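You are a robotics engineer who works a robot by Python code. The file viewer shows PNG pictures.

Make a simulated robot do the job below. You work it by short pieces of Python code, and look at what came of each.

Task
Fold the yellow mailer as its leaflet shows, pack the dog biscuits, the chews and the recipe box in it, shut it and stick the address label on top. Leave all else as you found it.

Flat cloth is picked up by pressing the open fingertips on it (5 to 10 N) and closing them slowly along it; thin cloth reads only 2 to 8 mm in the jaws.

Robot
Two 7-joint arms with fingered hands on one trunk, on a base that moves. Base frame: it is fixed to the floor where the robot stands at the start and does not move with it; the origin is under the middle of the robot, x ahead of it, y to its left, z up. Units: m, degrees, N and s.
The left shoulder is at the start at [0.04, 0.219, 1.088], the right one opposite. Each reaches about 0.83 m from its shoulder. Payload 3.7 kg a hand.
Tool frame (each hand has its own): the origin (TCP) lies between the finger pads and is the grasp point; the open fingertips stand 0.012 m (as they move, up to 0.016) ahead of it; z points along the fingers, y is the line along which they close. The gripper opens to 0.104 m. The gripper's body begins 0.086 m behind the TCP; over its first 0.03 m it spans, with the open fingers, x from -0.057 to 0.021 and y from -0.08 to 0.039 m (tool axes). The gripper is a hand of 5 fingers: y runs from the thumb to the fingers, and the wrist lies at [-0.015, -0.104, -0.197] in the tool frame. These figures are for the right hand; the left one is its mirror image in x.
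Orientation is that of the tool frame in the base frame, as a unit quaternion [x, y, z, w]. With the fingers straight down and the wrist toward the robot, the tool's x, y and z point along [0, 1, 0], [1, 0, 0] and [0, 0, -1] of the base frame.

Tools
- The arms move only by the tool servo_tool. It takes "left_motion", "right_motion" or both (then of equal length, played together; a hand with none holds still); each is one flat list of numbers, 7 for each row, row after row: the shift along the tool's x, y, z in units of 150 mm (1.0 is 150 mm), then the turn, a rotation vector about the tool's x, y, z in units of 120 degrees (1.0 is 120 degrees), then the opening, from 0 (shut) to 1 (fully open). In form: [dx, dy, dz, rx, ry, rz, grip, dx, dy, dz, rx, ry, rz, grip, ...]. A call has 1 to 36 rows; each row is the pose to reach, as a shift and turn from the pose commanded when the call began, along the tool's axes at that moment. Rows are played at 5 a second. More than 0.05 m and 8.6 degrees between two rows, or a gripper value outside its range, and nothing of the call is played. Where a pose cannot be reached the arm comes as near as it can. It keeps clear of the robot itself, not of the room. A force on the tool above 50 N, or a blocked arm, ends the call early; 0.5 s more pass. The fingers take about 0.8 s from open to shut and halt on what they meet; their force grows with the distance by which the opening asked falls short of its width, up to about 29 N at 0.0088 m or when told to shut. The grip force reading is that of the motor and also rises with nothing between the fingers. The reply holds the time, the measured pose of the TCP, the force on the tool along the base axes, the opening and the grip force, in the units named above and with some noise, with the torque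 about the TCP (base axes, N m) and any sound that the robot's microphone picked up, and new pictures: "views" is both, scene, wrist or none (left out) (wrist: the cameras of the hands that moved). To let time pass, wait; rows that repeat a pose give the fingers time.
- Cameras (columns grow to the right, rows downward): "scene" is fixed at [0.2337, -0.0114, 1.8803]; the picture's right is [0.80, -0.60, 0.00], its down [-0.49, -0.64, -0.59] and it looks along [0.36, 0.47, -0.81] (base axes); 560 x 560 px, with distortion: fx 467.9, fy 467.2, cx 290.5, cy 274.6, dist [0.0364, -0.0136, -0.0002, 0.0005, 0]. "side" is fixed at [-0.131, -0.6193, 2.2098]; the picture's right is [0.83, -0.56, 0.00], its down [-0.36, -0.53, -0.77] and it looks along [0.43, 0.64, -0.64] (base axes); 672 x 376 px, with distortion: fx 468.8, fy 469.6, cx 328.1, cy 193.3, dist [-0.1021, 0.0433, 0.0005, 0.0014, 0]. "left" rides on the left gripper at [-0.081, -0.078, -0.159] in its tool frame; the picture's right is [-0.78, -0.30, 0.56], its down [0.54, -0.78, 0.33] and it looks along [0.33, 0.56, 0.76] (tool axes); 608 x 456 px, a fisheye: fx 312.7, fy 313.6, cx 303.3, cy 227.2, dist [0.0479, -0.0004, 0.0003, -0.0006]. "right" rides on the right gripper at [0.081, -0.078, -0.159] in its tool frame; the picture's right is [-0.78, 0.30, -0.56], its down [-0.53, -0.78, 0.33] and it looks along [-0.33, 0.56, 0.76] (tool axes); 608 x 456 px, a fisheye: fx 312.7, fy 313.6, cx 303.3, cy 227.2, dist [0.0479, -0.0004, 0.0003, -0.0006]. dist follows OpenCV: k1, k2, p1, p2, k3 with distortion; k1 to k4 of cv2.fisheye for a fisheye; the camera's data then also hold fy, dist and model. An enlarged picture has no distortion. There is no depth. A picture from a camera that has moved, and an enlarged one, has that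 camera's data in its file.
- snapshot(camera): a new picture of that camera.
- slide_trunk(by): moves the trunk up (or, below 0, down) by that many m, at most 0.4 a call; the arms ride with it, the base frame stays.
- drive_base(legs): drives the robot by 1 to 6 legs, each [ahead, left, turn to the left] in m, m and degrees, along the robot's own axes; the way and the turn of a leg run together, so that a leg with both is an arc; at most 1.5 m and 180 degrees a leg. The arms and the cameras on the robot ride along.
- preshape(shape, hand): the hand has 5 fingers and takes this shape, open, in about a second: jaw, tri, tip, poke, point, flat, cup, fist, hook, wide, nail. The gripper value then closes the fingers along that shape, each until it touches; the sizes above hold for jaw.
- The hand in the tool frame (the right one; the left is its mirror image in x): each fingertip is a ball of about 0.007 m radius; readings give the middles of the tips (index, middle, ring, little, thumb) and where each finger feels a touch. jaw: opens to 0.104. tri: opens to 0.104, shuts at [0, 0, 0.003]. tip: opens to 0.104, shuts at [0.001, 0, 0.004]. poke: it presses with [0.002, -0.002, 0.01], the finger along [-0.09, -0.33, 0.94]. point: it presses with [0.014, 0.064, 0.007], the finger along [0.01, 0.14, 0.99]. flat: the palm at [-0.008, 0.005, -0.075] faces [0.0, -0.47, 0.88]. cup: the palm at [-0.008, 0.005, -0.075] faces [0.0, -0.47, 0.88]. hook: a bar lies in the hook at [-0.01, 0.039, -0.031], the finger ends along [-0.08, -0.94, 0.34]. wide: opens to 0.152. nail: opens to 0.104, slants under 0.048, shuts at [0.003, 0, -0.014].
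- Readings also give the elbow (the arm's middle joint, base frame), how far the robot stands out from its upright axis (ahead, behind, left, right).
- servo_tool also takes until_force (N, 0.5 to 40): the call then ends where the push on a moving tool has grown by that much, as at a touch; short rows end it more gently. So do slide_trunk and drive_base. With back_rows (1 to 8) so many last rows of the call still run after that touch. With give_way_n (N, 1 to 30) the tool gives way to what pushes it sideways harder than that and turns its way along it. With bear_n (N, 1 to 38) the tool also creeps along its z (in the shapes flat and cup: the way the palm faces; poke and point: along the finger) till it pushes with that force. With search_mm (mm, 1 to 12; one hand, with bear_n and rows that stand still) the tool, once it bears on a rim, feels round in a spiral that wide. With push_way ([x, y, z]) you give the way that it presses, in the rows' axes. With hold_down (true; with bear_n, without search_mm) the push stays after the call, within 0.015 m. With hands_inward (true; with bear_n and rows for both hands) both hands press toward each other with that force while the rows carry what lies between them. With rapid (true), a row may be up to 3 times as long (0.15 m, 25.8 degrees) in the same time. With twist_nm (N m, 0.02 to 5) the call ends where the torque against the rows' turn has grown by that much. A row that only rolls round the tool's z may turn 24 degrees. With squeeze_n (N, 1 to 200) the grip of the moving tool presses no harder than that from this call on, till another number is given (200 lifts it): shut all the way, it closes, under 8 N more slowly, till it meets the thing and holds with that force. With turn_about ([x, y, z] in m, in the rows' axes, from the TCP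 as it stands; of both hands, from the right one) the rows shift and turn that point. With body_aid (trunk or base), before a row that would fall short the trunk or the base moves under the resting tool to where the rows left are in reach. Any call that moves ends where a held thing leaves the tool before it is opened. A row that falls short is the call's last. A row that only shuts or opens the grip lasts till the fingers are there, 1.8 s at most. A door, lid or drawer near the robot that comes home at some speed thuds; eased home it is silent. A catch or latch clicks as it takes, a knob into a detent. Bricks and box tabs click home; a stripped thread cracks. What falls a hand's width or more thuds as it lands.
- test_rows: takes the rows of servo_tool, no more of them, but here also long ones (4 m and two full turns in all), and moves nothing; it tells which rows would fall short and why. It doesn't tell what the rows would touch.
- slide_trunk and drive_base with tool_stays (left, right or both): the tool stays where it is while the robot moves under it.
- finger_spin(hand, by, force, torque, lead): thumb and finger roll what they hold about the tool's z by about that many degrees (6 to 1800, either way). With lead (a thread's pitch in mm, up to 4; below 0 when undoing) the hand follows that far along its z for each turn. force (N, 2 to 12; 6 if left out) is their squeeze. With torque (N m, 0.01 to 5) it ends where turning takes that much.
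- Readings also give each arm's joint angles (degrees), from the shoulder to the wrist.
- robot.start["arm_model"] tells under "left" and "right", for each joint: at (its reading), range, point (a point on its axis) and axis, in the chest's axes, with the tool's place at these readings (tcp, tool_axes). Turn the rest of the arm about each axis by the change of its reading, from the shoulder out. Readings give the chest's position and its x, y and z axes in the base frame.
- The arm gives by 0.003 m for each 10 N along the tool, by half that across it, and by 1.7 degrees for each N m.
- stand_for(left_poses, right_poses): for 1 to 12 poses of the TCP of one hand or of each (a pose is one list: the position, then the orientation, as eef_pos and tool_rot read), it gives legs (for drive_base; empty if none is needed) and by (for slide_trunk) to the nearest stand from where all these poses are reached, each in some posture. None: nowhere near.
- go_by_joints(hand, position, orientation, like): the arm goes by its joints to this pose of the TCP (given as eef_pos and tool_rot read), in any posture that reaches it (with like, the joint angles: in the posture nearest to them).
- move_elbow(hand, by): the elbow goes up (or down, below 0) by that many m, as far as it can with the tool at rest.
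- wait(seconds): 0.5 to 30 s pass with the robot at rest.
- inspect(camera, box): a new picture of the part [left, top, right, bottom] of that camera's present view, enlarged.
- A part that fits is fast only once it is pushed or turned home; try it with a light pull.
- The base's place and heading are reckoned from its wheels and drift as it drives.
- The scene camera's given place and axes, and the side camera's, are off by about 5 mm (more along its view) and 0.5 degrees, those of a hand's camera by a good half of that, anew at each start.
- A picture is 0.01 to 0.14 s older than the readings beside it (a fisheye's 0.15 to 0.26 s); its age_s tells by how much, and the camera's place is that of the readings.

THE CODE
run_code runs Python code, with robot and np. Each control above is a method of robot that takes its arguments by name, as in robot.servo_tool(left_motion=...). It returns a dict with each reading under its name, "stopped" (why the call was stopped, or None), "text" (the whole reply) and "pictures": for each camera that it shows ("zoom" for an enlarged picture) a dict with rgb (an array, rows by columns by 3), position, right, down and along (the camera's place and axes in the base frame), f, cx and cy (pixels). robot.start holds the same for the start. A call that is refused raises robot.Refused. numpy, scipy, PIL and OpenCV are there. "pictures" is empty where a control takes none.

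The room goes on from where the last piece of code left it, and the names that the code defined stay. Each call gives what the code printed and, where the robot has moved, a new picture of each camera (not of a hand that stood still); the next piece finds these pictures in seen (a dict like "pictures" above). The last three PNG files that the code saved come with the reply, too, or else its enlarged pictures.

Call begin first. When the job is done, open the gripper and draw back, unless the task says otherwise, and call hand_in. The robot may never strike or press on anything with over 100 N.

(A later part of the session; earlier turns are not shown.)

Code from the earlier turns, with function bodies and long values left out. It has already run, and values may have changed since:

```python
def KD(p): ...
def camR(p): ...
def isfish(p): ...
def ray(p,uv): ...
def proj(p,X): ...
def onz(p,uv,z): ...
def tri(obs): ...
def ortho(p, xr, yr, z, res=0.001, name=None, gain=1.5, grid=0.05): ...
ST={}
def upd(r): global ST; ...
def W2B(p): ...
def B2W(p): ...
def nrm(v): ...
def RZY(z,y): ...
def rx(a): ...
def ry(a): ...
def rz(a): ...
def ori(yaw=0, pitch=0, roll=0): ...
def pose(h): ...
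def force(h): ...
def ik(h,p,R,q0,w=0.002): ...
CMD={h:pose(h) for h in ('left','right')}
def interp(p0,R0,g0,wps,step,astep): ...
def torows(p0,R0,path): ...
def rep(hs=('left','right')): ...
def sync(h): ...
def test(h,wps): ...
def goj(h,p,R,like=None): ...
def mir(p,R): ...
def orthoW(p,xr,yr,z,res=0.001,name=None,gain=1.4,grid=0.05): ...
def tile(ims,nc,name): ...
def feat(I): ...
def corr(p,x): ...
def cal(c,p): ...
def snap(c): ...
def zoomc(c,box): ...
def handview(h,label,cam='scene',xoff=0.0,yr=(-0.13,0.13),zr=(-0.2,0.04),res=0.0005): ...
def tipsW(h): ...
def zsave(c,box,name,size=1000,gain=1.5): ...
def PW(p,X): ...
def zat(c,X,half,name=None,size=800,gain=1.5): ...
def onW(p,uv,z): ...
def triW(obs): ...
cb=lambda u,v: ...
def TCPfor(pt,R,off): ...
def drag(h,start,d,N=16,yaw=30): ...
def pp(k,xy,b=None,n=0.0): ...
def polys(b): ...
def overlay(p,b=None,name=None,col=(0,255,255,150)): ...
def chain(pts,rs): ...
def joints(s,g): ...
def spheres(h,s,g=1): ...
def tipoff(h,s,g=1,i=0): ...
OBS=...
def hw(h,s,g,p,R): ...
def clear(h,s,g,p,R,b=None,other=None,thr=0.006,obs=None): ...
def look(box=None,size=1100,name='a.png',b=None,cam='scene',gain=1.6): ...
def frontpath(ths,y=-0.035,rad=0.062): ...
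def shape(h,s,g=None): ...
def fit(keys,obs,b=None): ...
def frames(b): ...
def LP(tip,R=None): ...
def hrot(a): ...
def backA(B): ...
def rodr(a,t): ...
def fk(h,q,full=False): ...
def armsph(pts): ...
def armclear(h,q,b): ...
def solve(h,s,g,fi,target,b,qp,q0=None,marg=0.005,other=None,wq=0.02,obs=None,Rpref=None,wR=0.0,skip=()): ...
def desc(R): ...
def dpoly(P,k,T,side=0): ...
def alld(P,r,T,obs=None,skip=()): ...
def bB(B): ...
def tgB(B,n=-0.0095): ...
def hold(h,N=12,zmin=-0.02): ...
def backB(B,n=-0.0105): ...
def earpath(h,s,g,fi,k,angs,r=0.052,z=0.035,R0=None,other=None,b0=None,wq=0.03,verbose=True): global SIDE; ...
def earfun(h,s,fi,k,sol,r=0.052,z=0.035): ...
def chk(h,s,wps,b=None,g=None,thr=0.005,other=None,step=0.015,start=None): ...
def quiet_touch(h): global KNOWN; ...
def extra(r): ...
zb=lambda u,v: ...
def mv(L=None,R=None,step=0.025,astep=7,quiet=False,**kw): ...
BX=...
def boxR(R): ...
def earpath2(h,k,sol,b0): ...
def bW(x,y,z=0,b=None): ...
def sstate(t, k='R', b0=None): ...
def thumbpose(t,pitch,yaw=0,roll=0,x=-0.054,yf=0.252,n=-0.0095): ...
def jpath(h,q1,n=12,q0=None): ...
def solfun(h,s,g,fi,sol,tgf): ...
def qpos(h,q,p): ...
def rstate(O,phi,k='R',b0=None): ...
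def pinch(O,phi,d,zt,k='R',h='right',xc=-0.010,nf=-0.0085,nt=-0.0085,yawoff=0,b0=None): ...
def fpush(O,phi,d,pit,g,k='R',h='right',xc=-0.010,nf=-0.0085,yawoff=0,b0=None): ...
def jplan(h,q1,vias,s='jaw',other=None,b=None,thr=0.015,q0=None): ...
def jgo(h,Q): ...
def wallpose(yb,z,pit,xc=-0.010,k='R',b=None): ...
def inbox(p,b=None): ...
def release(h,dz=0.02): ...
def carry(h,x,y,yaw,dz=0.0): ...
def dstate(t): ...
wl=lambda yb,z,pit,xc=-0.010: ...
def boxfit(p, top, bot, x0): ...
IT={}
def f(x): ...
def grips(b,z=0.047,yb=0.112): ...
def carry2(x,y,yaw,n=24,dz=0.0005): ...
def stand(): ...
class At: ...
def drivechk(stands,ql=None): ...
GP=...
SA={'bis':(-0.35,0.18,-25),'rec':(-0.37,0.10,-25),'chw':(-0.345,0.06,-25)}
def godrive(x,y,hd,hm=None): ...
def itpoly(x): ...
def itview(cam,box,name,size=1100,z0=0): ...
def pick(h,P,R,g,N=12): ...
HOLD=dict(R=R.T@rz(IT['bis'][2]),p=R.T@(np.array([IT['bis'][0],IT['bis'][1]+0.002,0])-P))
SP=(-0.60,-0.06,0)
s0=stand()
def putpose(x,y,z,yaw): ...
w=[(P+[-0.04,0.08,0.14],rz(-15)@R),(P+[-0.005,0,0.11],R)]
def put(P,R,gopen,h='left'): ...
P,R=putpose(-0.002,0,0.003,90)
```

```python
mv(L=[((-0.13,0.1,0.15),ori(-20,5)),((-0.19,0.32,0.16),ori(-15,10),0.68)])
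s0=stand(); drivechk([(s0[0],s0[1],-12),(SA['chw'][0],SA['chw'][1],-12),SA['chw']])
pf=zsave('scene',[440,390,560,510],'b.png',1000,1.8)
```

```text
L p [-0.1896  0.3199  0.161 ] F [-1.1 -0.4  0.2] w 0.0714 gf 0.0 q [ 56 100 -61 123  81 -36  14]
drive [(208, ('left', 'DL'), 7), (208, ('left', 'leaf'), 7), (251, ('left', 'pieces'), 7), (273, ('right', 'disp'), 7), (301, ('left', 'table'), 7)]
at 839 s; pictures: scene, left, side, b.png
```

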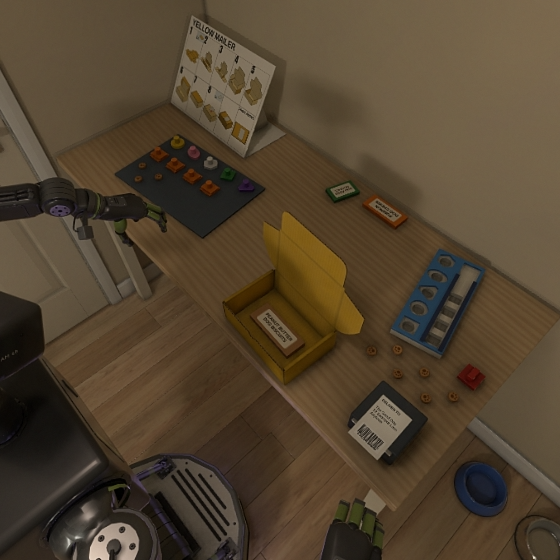

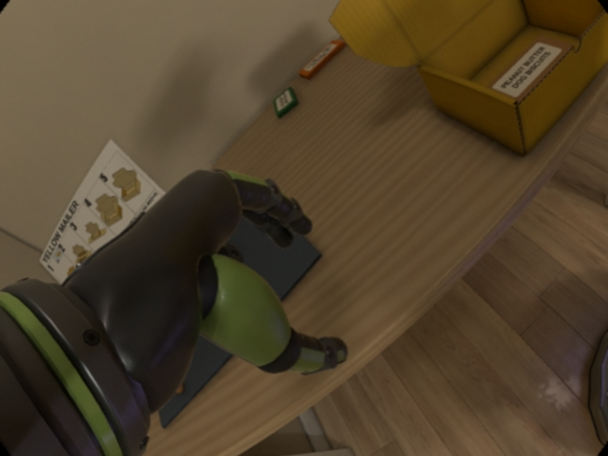

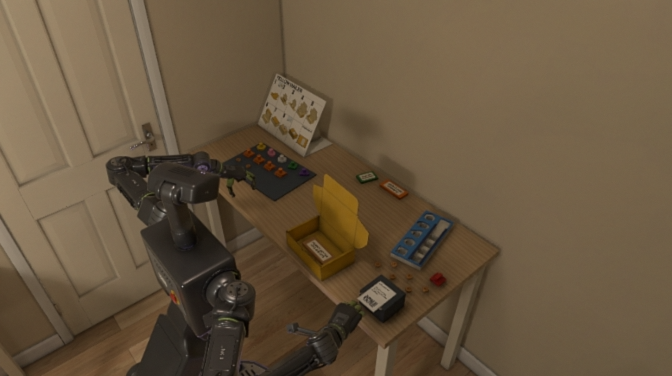

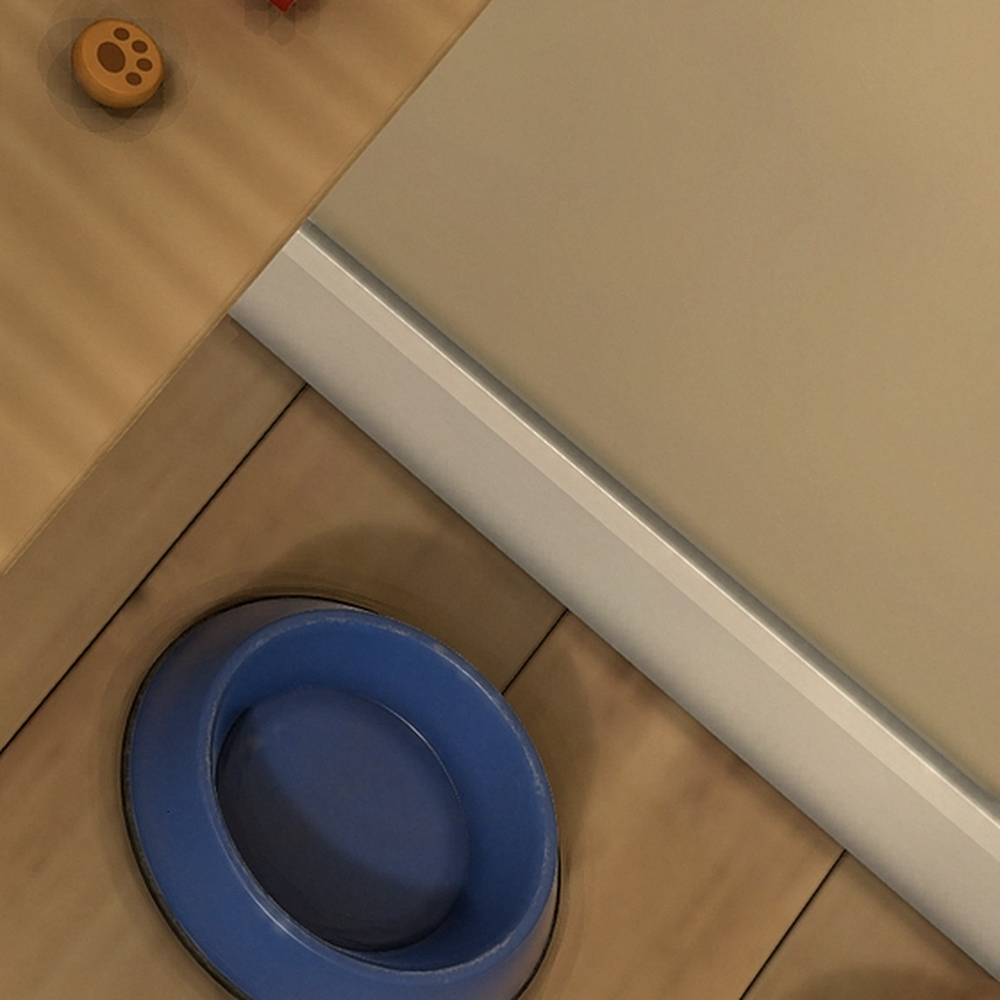

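```python
print(onW(pf,[(232,317),(995,980)],-0.85))
godrive(*SA['chw'],hm=-12)
P,R=GP['chw']; w=[((0.27,0.2,0.14),ori(-15,5)),(P+[-0.04,0,0.075],R)]
chk('left','jaw',w,thr=0.03); test('left',w+[(P,R)])
q=ST['left_joint angles']
for p,Rr in w+[(P,R)]:
    q,e,_=ik('left',p,Rr,q); print(q.round(),round(e*1000,1),armclear('left',q,BX))
```

```text
[[ 0.4909 -0.5113 -0.85  ]
 [ 0.4898 -0.9074 -0.85  ]]
stand [ -0.338   0.058 -25.1  ] None
  L p [0.2014 0.2283 0.1619] F [-0.4  0.1 -0.5] w 0.0714 gf 0.1 q [ 56 100 -61 122  82 -37  14]
  R p [-0.2457 -0.4113  0.2108] F [1.1 0.7 1.2] w 0.0519 gf 0.0 q [ 79 134 -86 136 136 -29 -51]
chk []
  >> every row is in reach
  >> left fingertips at the last pose, as now bent (base frame): [[1.099, 0.596, 0.856], [1.097, 0.614, 0.856], [1.047, 0.625, 0.917], [1.045, 0.636, 0.923], [1.014, 0.596, 0.858]]
[ 61.  78. -60. 114.  54. -64.  51.] 0.0 ('DL', 7, 170)
[ 72.  36. -69.  67.  42. -72.  57.] 0.0 ('DL', 0, 112)
[ 69.  26. -70.  43.  42. -57.  50.] 0.0 ('DL', 0, 61)
at 842 s; pictures: scene, right, left, side
```

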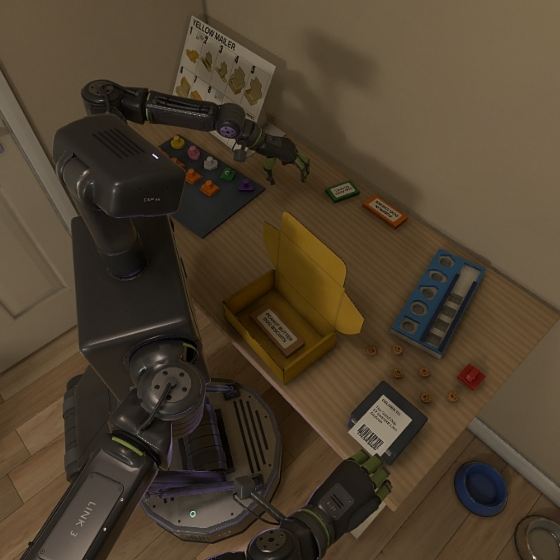

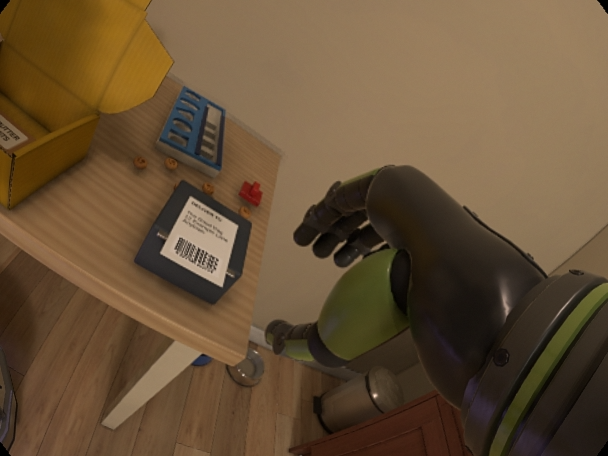

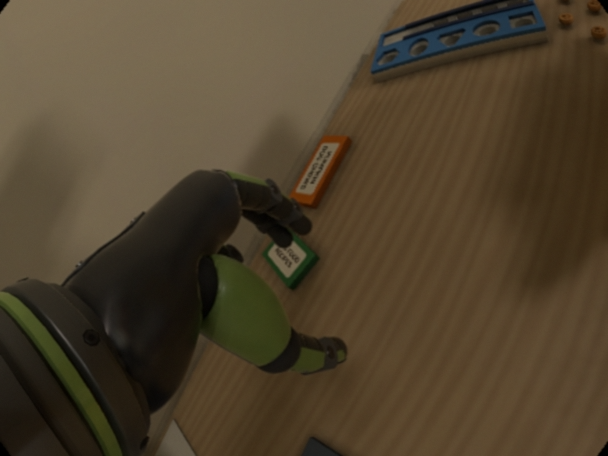

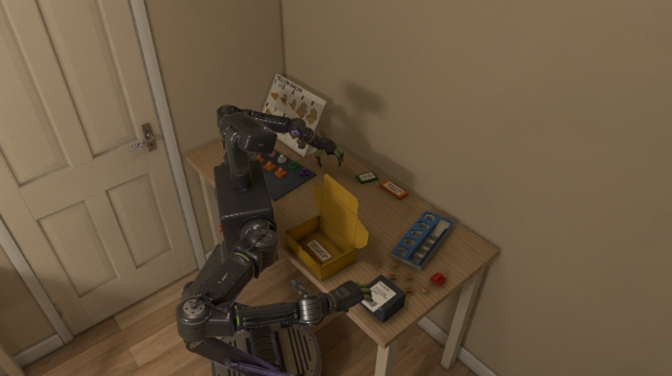

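```python
OBS['wall']=([0.503,-1,-1],[1,2,2])
mv(L=w,step=0.02); upd(robot.wait(seconds=0.6))
pw=itview('left',[200,140,440,400],'a.png')
```

```text
L p [0.3915 0.0459 0.0866] F [0.8 0.1 0.6] w 0.0714 gf 0.1 q [ 70  35 -63  68  39 -75  55]
at 847 s; pictures: scene, left, side, a.png
```

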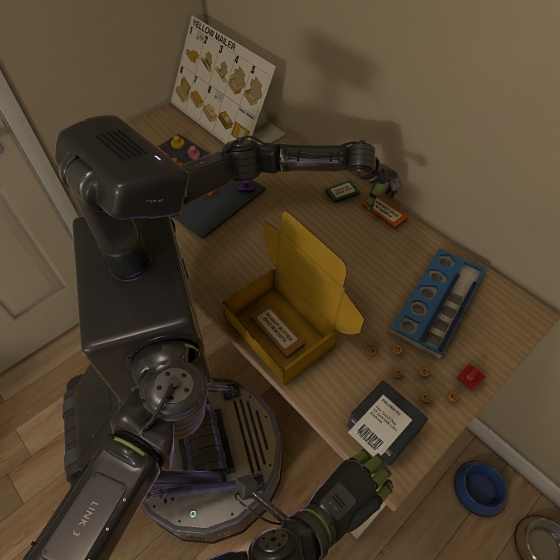

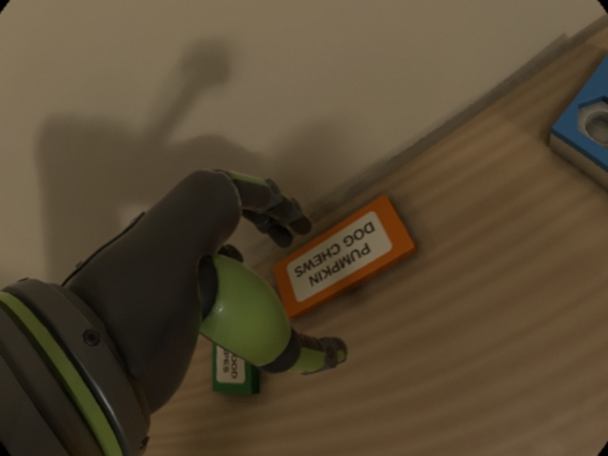

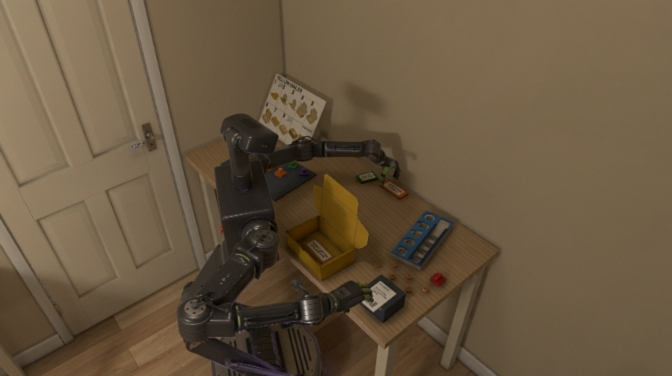

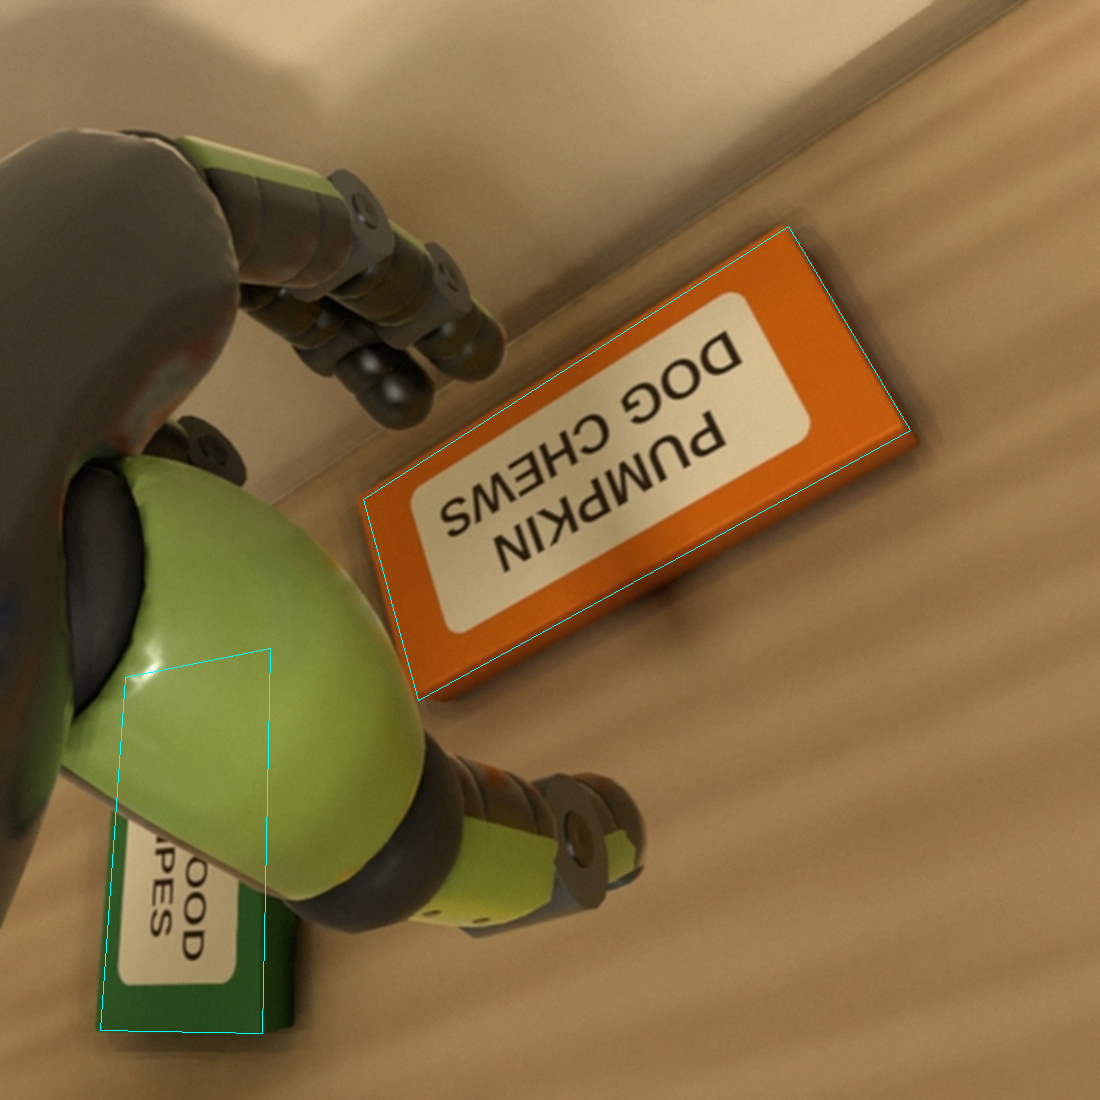

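```python
MUTE=[]
P=np.array([0.4325,0.0495,0.011]); R=ori(0,0.3)
mv(L=[(P+[-0.02,0,0.035],R,0.68)],step=0.015)
mv(L=[(P+[0,0,0.03],R)],step=0.004,until_force=2)
assert ST['stopped'] is None
pick('left',P,R,0.68)
zat('left',P,80,'a.png',800,1.8)
```

```text
L p [0.4133 0.0502 0.0434] F [0.  0.3 0.9] w 0.0714 gf 0.0 q [ 68  32 -63  58  38 -67  52]
  L p [0.4308 0.0482 0.0447] F [-0.5 -0.8 -0.6] w 0.0714 gf 0.0 q [ 69  29 -64  50  39 -62  49]
  >> left_touch: [-, [0.009, 0.0677, -0.0385], -, -, -]
  L p [0.4318 0.0521 0.0213] F [-2.2  0.2  0.4] w 0.0711 gf 0.0 q [ 68  27 -64  46  38 -60  49]
[[0.4743 0.0433 0.017 ]
 [0.4738 0.0619 0.0175]
 [0.4244 0.0772 0.0777]
 [0.4237 0.0881 0.0843]
 [0.3886 0.0522 0.0176]]
  >> left_touch: [-, [0.0093, 0.0664, -0.037], -, -, -]
  >> stopped in row 2 (left hand): the force on the tool changed by as much as was asked; the commanded pose now lies on the row's line, as far along as the tool got
  L p [0.4317 0.0513 0.0213] F [-3.1  1.1 -0.9] w 0.0711 gf 0.0 q [ 68  27 -64  46  38 -60  49]
  >> left_touch: [-, [0.0091, 0.0673, -0.038], -, -, -]
  >> left_touch: [[-0.0121, 0.0261, 0.0104], [0.0073, 0.026, 0.0114], -, -, [0.0049, -0.0292, 0.0105]]
  L p [0.4331 0.0489 0.0266] F [ 0.6 -0.9  2.8] w 0.0395 gf 12.0 q [ 68  27 -64  46  38 -60  48]
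[[0.4579 0.0413 0.0227]
 [0.4607 0.0578 0.0227]
 [0.4254 0.0733 0.0881]
 [0.4259 0.0849 0.0936]
 [0.4055 0.0491 0.0237]]
at 855 s; pictures: scene, left, side, a.png
```

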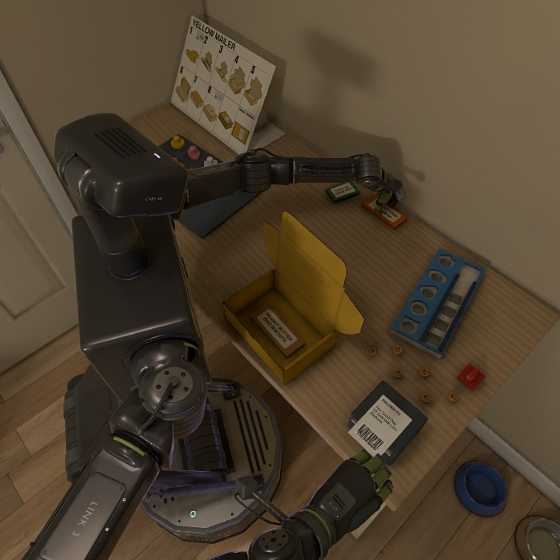

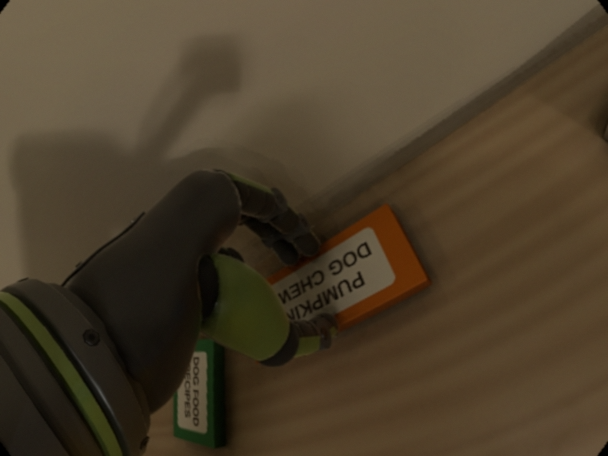

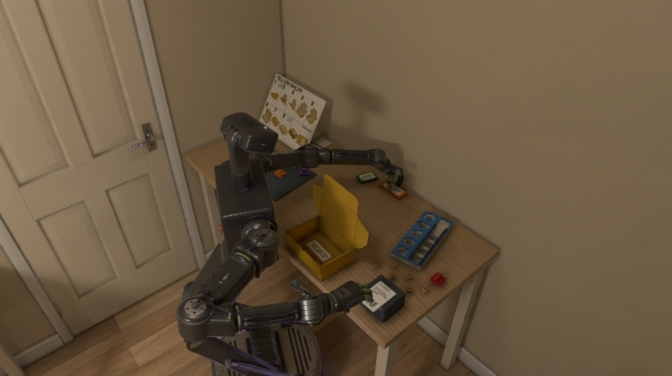

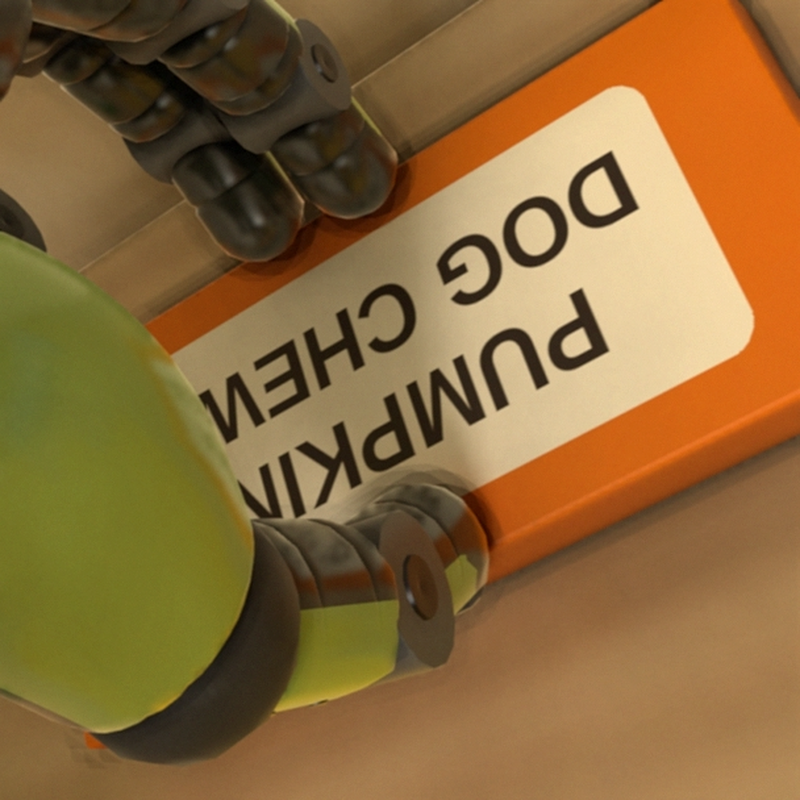

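```python
OBS['wall']=([0.498,-1,-1],[1,2,2])
sync('left')
mv(L=[(np.array([0.428,0.0495,0.036]),R,0.66,4),(None,None,None,2)],squeeze_n=200)
pw=itview('left',[220,160,460,380],'b.png',800)
P=np.array([0.4295,0.0495,0.011]); R=ori(0,0.8)
mv(L=[(P+[0,0,0.018],R,0.66,2)]); print(tipsW('left').round(4))
mv(L=[(P+[0,0,-0.006],R)],step=0.003,until_force=2.5); print(tipsW('left').round(4))
```

```text
L p [0.4295 0.0498 0.0325] F [-0.2  0.8 -0.1] w 0.0683 gf 0.0 q [ 68  28 -64  49  38 -62  49]
  L p [0.4266 0.0512 0.0295] F [0.3 0.9 0.2] w 0.0683 gf 0.1 q [ 67  29 -63  50  37 -62  50]
[[0.4676 0.0432 0.0256]
 [0.4686 0.0601 0.0261]
 [0.4193 0.0758 0.0839]
 [0.4187 0.0876 0.092 ]
 [0.3854 0.0506 0.0258]]
  >> stopped in row 9 (left hand): the force on the tool changed by as much as was asked; the commanded pose now lies on the row's line, as far along as the tool got
  L p [0.4303 0.0493 0.0123] F [-0.  -0.2  0.7] w 0.0679 gf 0.1 q [ 66  27 -63  46  37 -59  50]
[[0.4713 0.0413 0.0084]
 [0.4712 0.0587 0.0087]
 [0.423  0.0738 0.0667]
 [0.4224 0.0857 0.0748]
 [0.3891 0.0486 0.0086]]
at 859 s; pictures: scene, left, side, b.png
```

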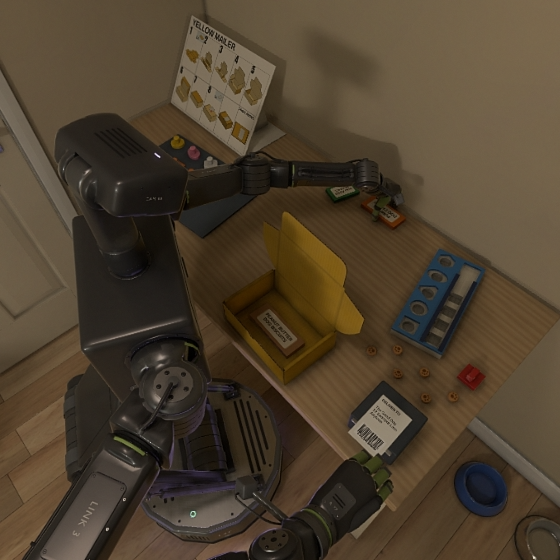

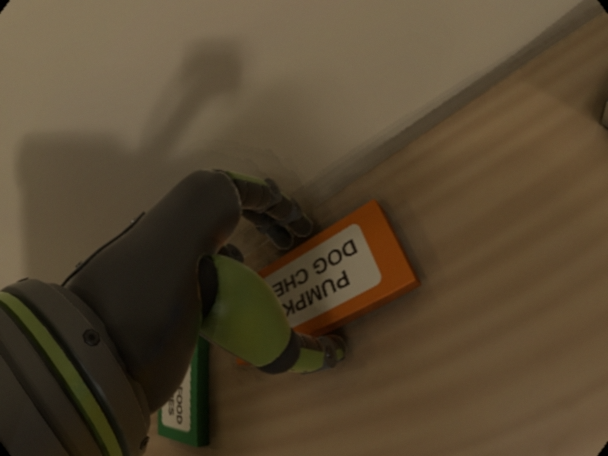

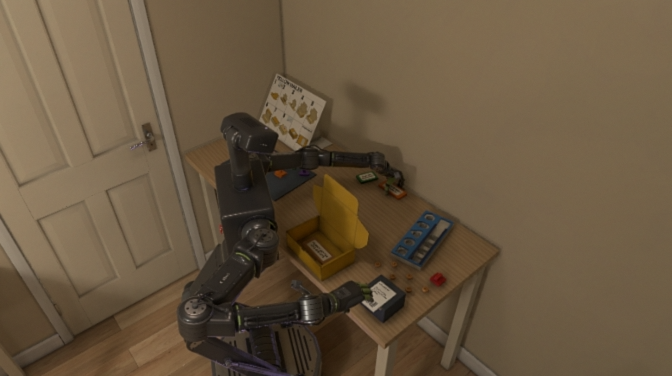

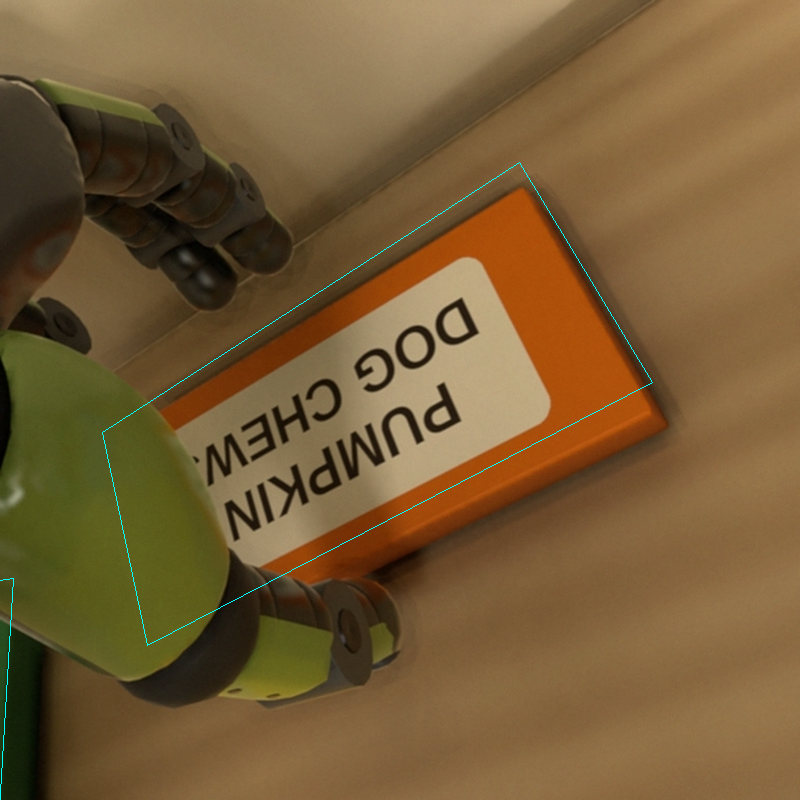

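```python
sync('left'); mv(L=[(CMD['left'][0]+[-0.002,0,0.001],None,None,2)],quiet=True)
mv(L=[(None,None,0.0,1),(None,None,0.0,3)],squeeze_n=12)
sync('left'); P,R=CMD['left']; T=tipsW('left'); print(T.round(4))
HOLD=dict(R=R.T@rz(-90),p=R.T@(np.array([(T[0,0]+T[1,0])/4+T[4,0]/2,0.0495,0])-P))
mv(L=[(P+[-0.008,0,0.025],None)],step=0.006)
MUTE=['left']
mv(L=[(P+[-0.05,0.01,0.085],None),((0.26,0.2,0.14),rz(-20)@R),((0.20,0.24,0.15),rz(-40)@R)],step=0.02)
s0=stand(); drivechk([(s0[0],s0[1],-12),(SP[0],SP[1],-12),SP])
zat('left',pose('left')[0],110,'a.png',700,1.8)
```

```text
>> left_touch: [-, -, -, -, [-0.0034, -0.0472, 0.0105]]
  >> left_touch: [[-0.0091, 0.0259, 0.0036], [0.0089, 0.0262, 0.0043], -, -, [-0.0011, -0.0301, 0.0041]]
  L p [0.4291 0.0492 0.0123] F [0.7 0.3 2.2] w 0.0490 gf 11.7 q [ 66  27 -63  47  37 -59  50]
[[0.4602 0.04   0.0082]
 [0.46   0.0573 0.0082]
 [0.4208 0.0742 0.0753]
 [0.4215 0.0847 0.0801]
 [0.3942 0.0486 0.0087]]
  >> left_touch: [[-0.0093, 0.0257, 0.0039], [0.0074, 0.0268, 0.004], -, -, [-0.0003, -0.0295, 0.0038]]
  L p [0.42   0.0482 0.0363] F [-0.3  1.1 -0.1] w 0.0488 gf 11.9 q [ 67  30 -63  54  37 -64  51]
  L p [0.1983 0.2413 0.1474] F [-0.2 -0.7 -1.2] w 0.0489 gf 11.3 q [ 51  96 -54 119  84 -49  13]
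drive [(194, ('left', 'leaf'), 7), (245, ('left', 'DL'), 7), (270, ('right', 'disp'), 7), (305, ('left', 'table'), 7)]
at 868 s; pictures: scene, left, side, a.png
```

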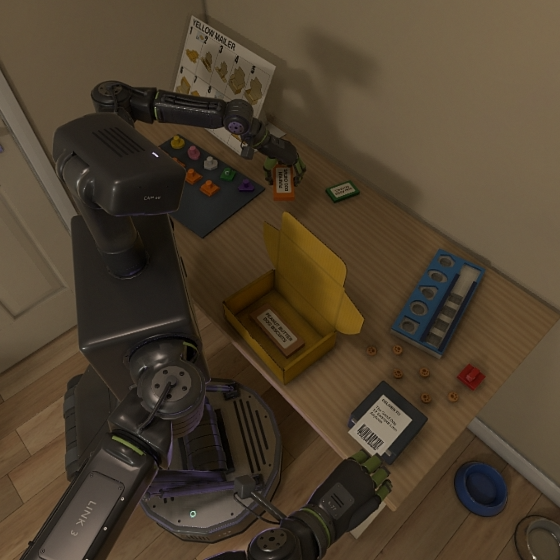

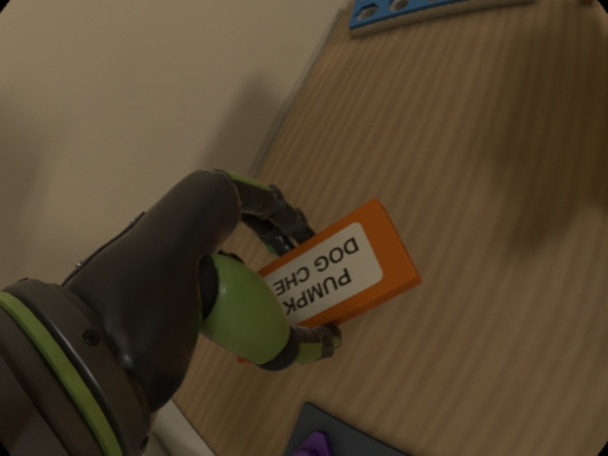

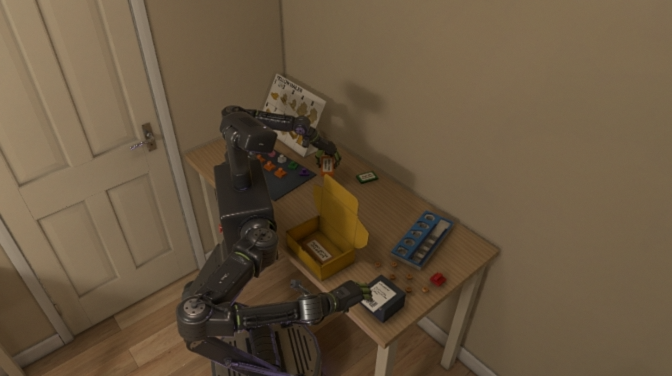

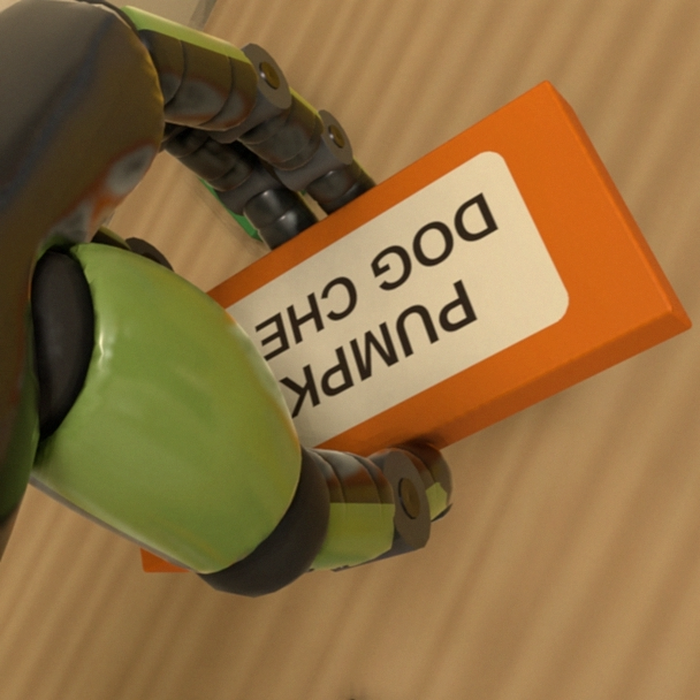

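```python
godrive(*SP,hm=-12)
P,R=putpose(-0.002,0,0.0175,-90); print(P,desc(R))
w=[(P+[-0.04,0.08,0.125],rz(-15)@R),(P+[-0.003,0,0.095],R)]
chk('left','jaw',w+[(P+[0,0,0.004],R)],g=0.58,thr=0.012); test('left',w+[(P,R)])
mv(L=w,step=0.02); upd(robot.wait(seconds=0.5))
look(box=[120,60,560,456],cam='left',name='a.png',size=900)
```

```text
stand [-0.607 -0.057  0.   ] None
  L p [-0.1972  0.3376  0.1479] F [ 0.1  0.5 -0.3] w 0.0483 gf 12.2 q [ 51  96 -54 119  84 -49  13]
  R p [-0.3211 -0.4407  0.2103] F [0.3 0.4 0. ] w 0.0519 gf 0.1 q [ 79 134 -86 136 136 -29 -51]
[-0.0784 -0.0347  0.0298] ('axis', array([ 0.61, -0.04, -0.79]), 'z', array([ 0.01, -0.01, -1.  ]), 'x', array([ 0.05,  1.  , -0.  ]))
chk []
  >> every row is in reach
  >> left fingertips at the last pose, as now bent (base frame): [[0.59, 0.456, 0.876], [0.59, 0.474, 0.876], [0.551, 0.488, 0.946], [0.55, 0.5, 0.951], [0.524, 0.461, 0.877]]
  L p [-0.0816 -0.0359  0.1243] F [-1.  -0.5 -1.1] w 0.0484 gf 12.1 q [ 68  19 -66 101  36 -94  64]
at 878 s; pictures: scene, right, left, side, a.png
```

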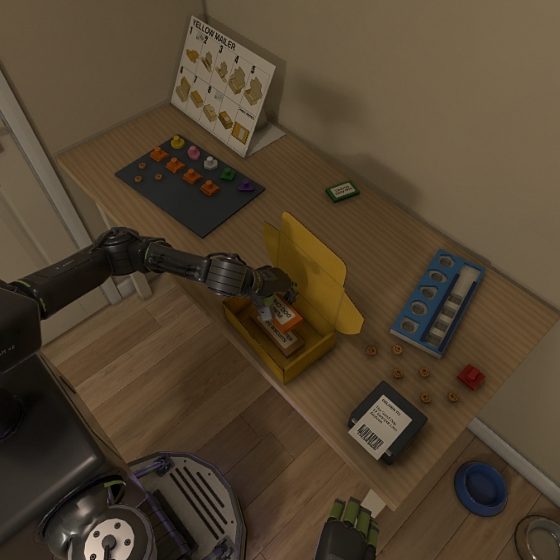

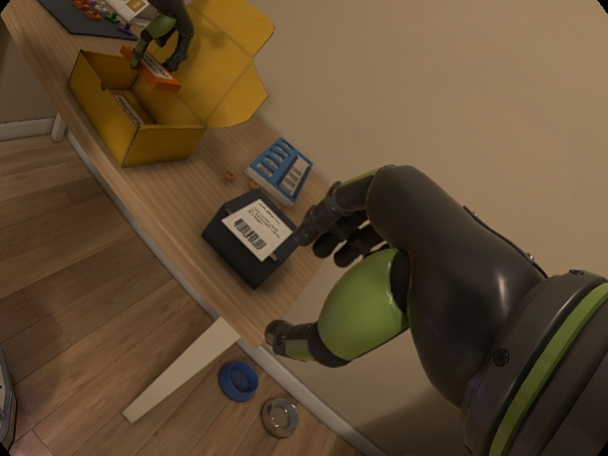

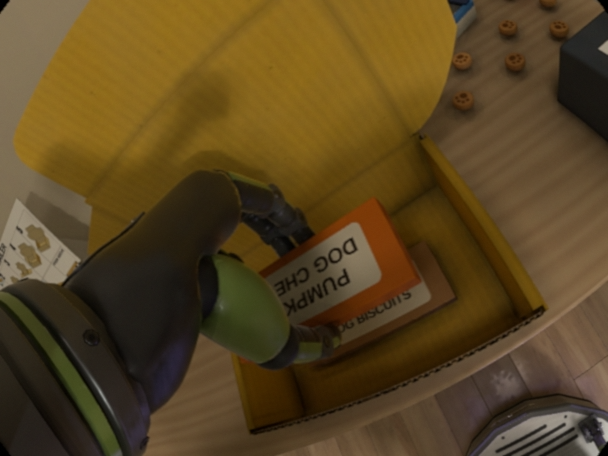

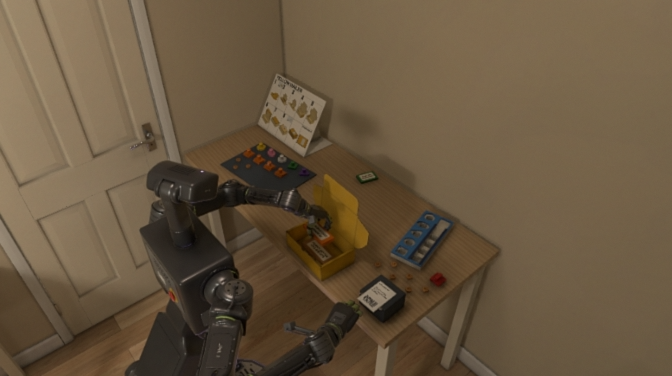

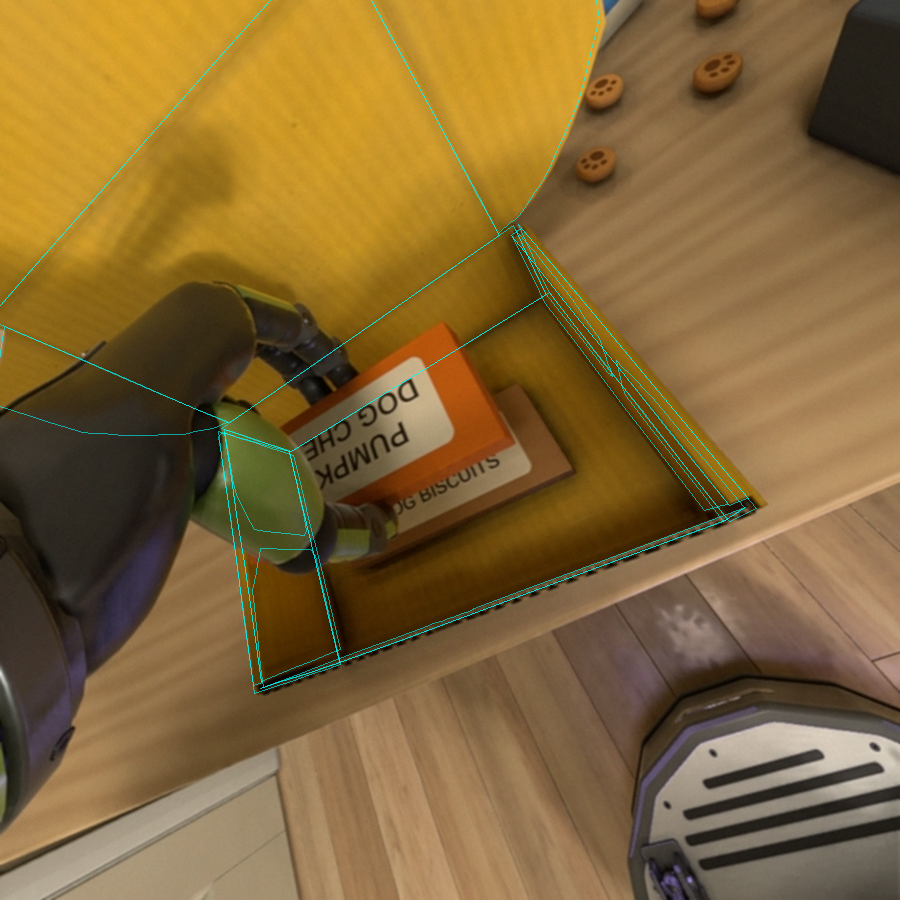

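```python
put(P,R,0.66)
look(name='b.png',size=800)
mv(L=[((-0.13,0.1,0.15),ori(-20,5)),((-0.19,0.32,0.16),ori(-15,10),1.0)])
godrive(*SA['rec'],hm=-12)
P,R=GP['rec']; w=[(P+[-0.03,0.01,0.08],R)]
chk('left','jaw',w+[(P,R)],thr=0.02); test('left',w+[(P,R)])
mv(L=w,step=0.02); upd(robot.wait(seconds=0.6))
IT.pop('bis'); IT.pop('chw')
pw=itview('left',[200,140,440,400],'a.png',900)
```

```text
L p [-0.0792 -0.0367  0.0396] F [-0.  -1.  -0.6] w 0.0484 gf 12.0 q [ 59  20 -72  97  28 -84  66]
  >> stopped in row 5 (left hand): the force on the tool changed by as much as was asked; the commanded pose now lies on the row's line, as far along as the tool got
  L p [-0.0787 -0.0339  0.0327] F [-0.2  0.4  0.2] w 0.0487 gf 12.2 q [ 59  20 -72  96  27 -83  66]
  L p [-0.0786 -0.034   0.0327] F [-0.2  0.2  0.2] w 0.0692 gf 0.0 q [ 59  20 -72  96  27 -83  66]
  L p [-0.0825 -0.0346  0.1476] F [ 0.3 -0.  -0.5] w 0.0692 gf 0.0 q [ 69  19 -65 102  38 -96  64]
  L p [-0.19    0.3193  0.159 ] F [-0.4  0.4 -0.5] w 0.0974 gf 0.0 q [ 45 100 -52 124  77 -34  20]
stand [ -0.366   0.1   -25.4  ] None
  L p [0.1698 0.2634 0.16  ] F [-1.1 -0.6  0.4] w 0.0974 gf 0.1 q [ 45 100 -52 124  77 -34  20]
  R p [-0.2731 -0.3697  0.2103] F [ 0.1 -0.3 -0.8] w 0.0519 gf 0.1 q [ 79 134 -86 136 136 -29 -51]
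chk [((0, 20), ('table', 'midT')), ((19, 20), ('wall', 'ring'))]
  >> every row is in reach
  >> left fingertips at the last pose, as now bent (base frame): [[1.07, 0.727, 0.858], [1.073, 0.743, 0.857], [1.011, 0.772, 0.917], [1.011, 0.784, 0.923], [0.956, 0.757, 0.859]]
  L p [0.3742 0.2061 0.0904] F [ 0.1 -0.5 -0.1] w 0.0974 gf 0.0 q [ 60  51 -50  72  54 -64  24]
at 898 s; pictures: scene, right, left, side, b.png, a.png
```

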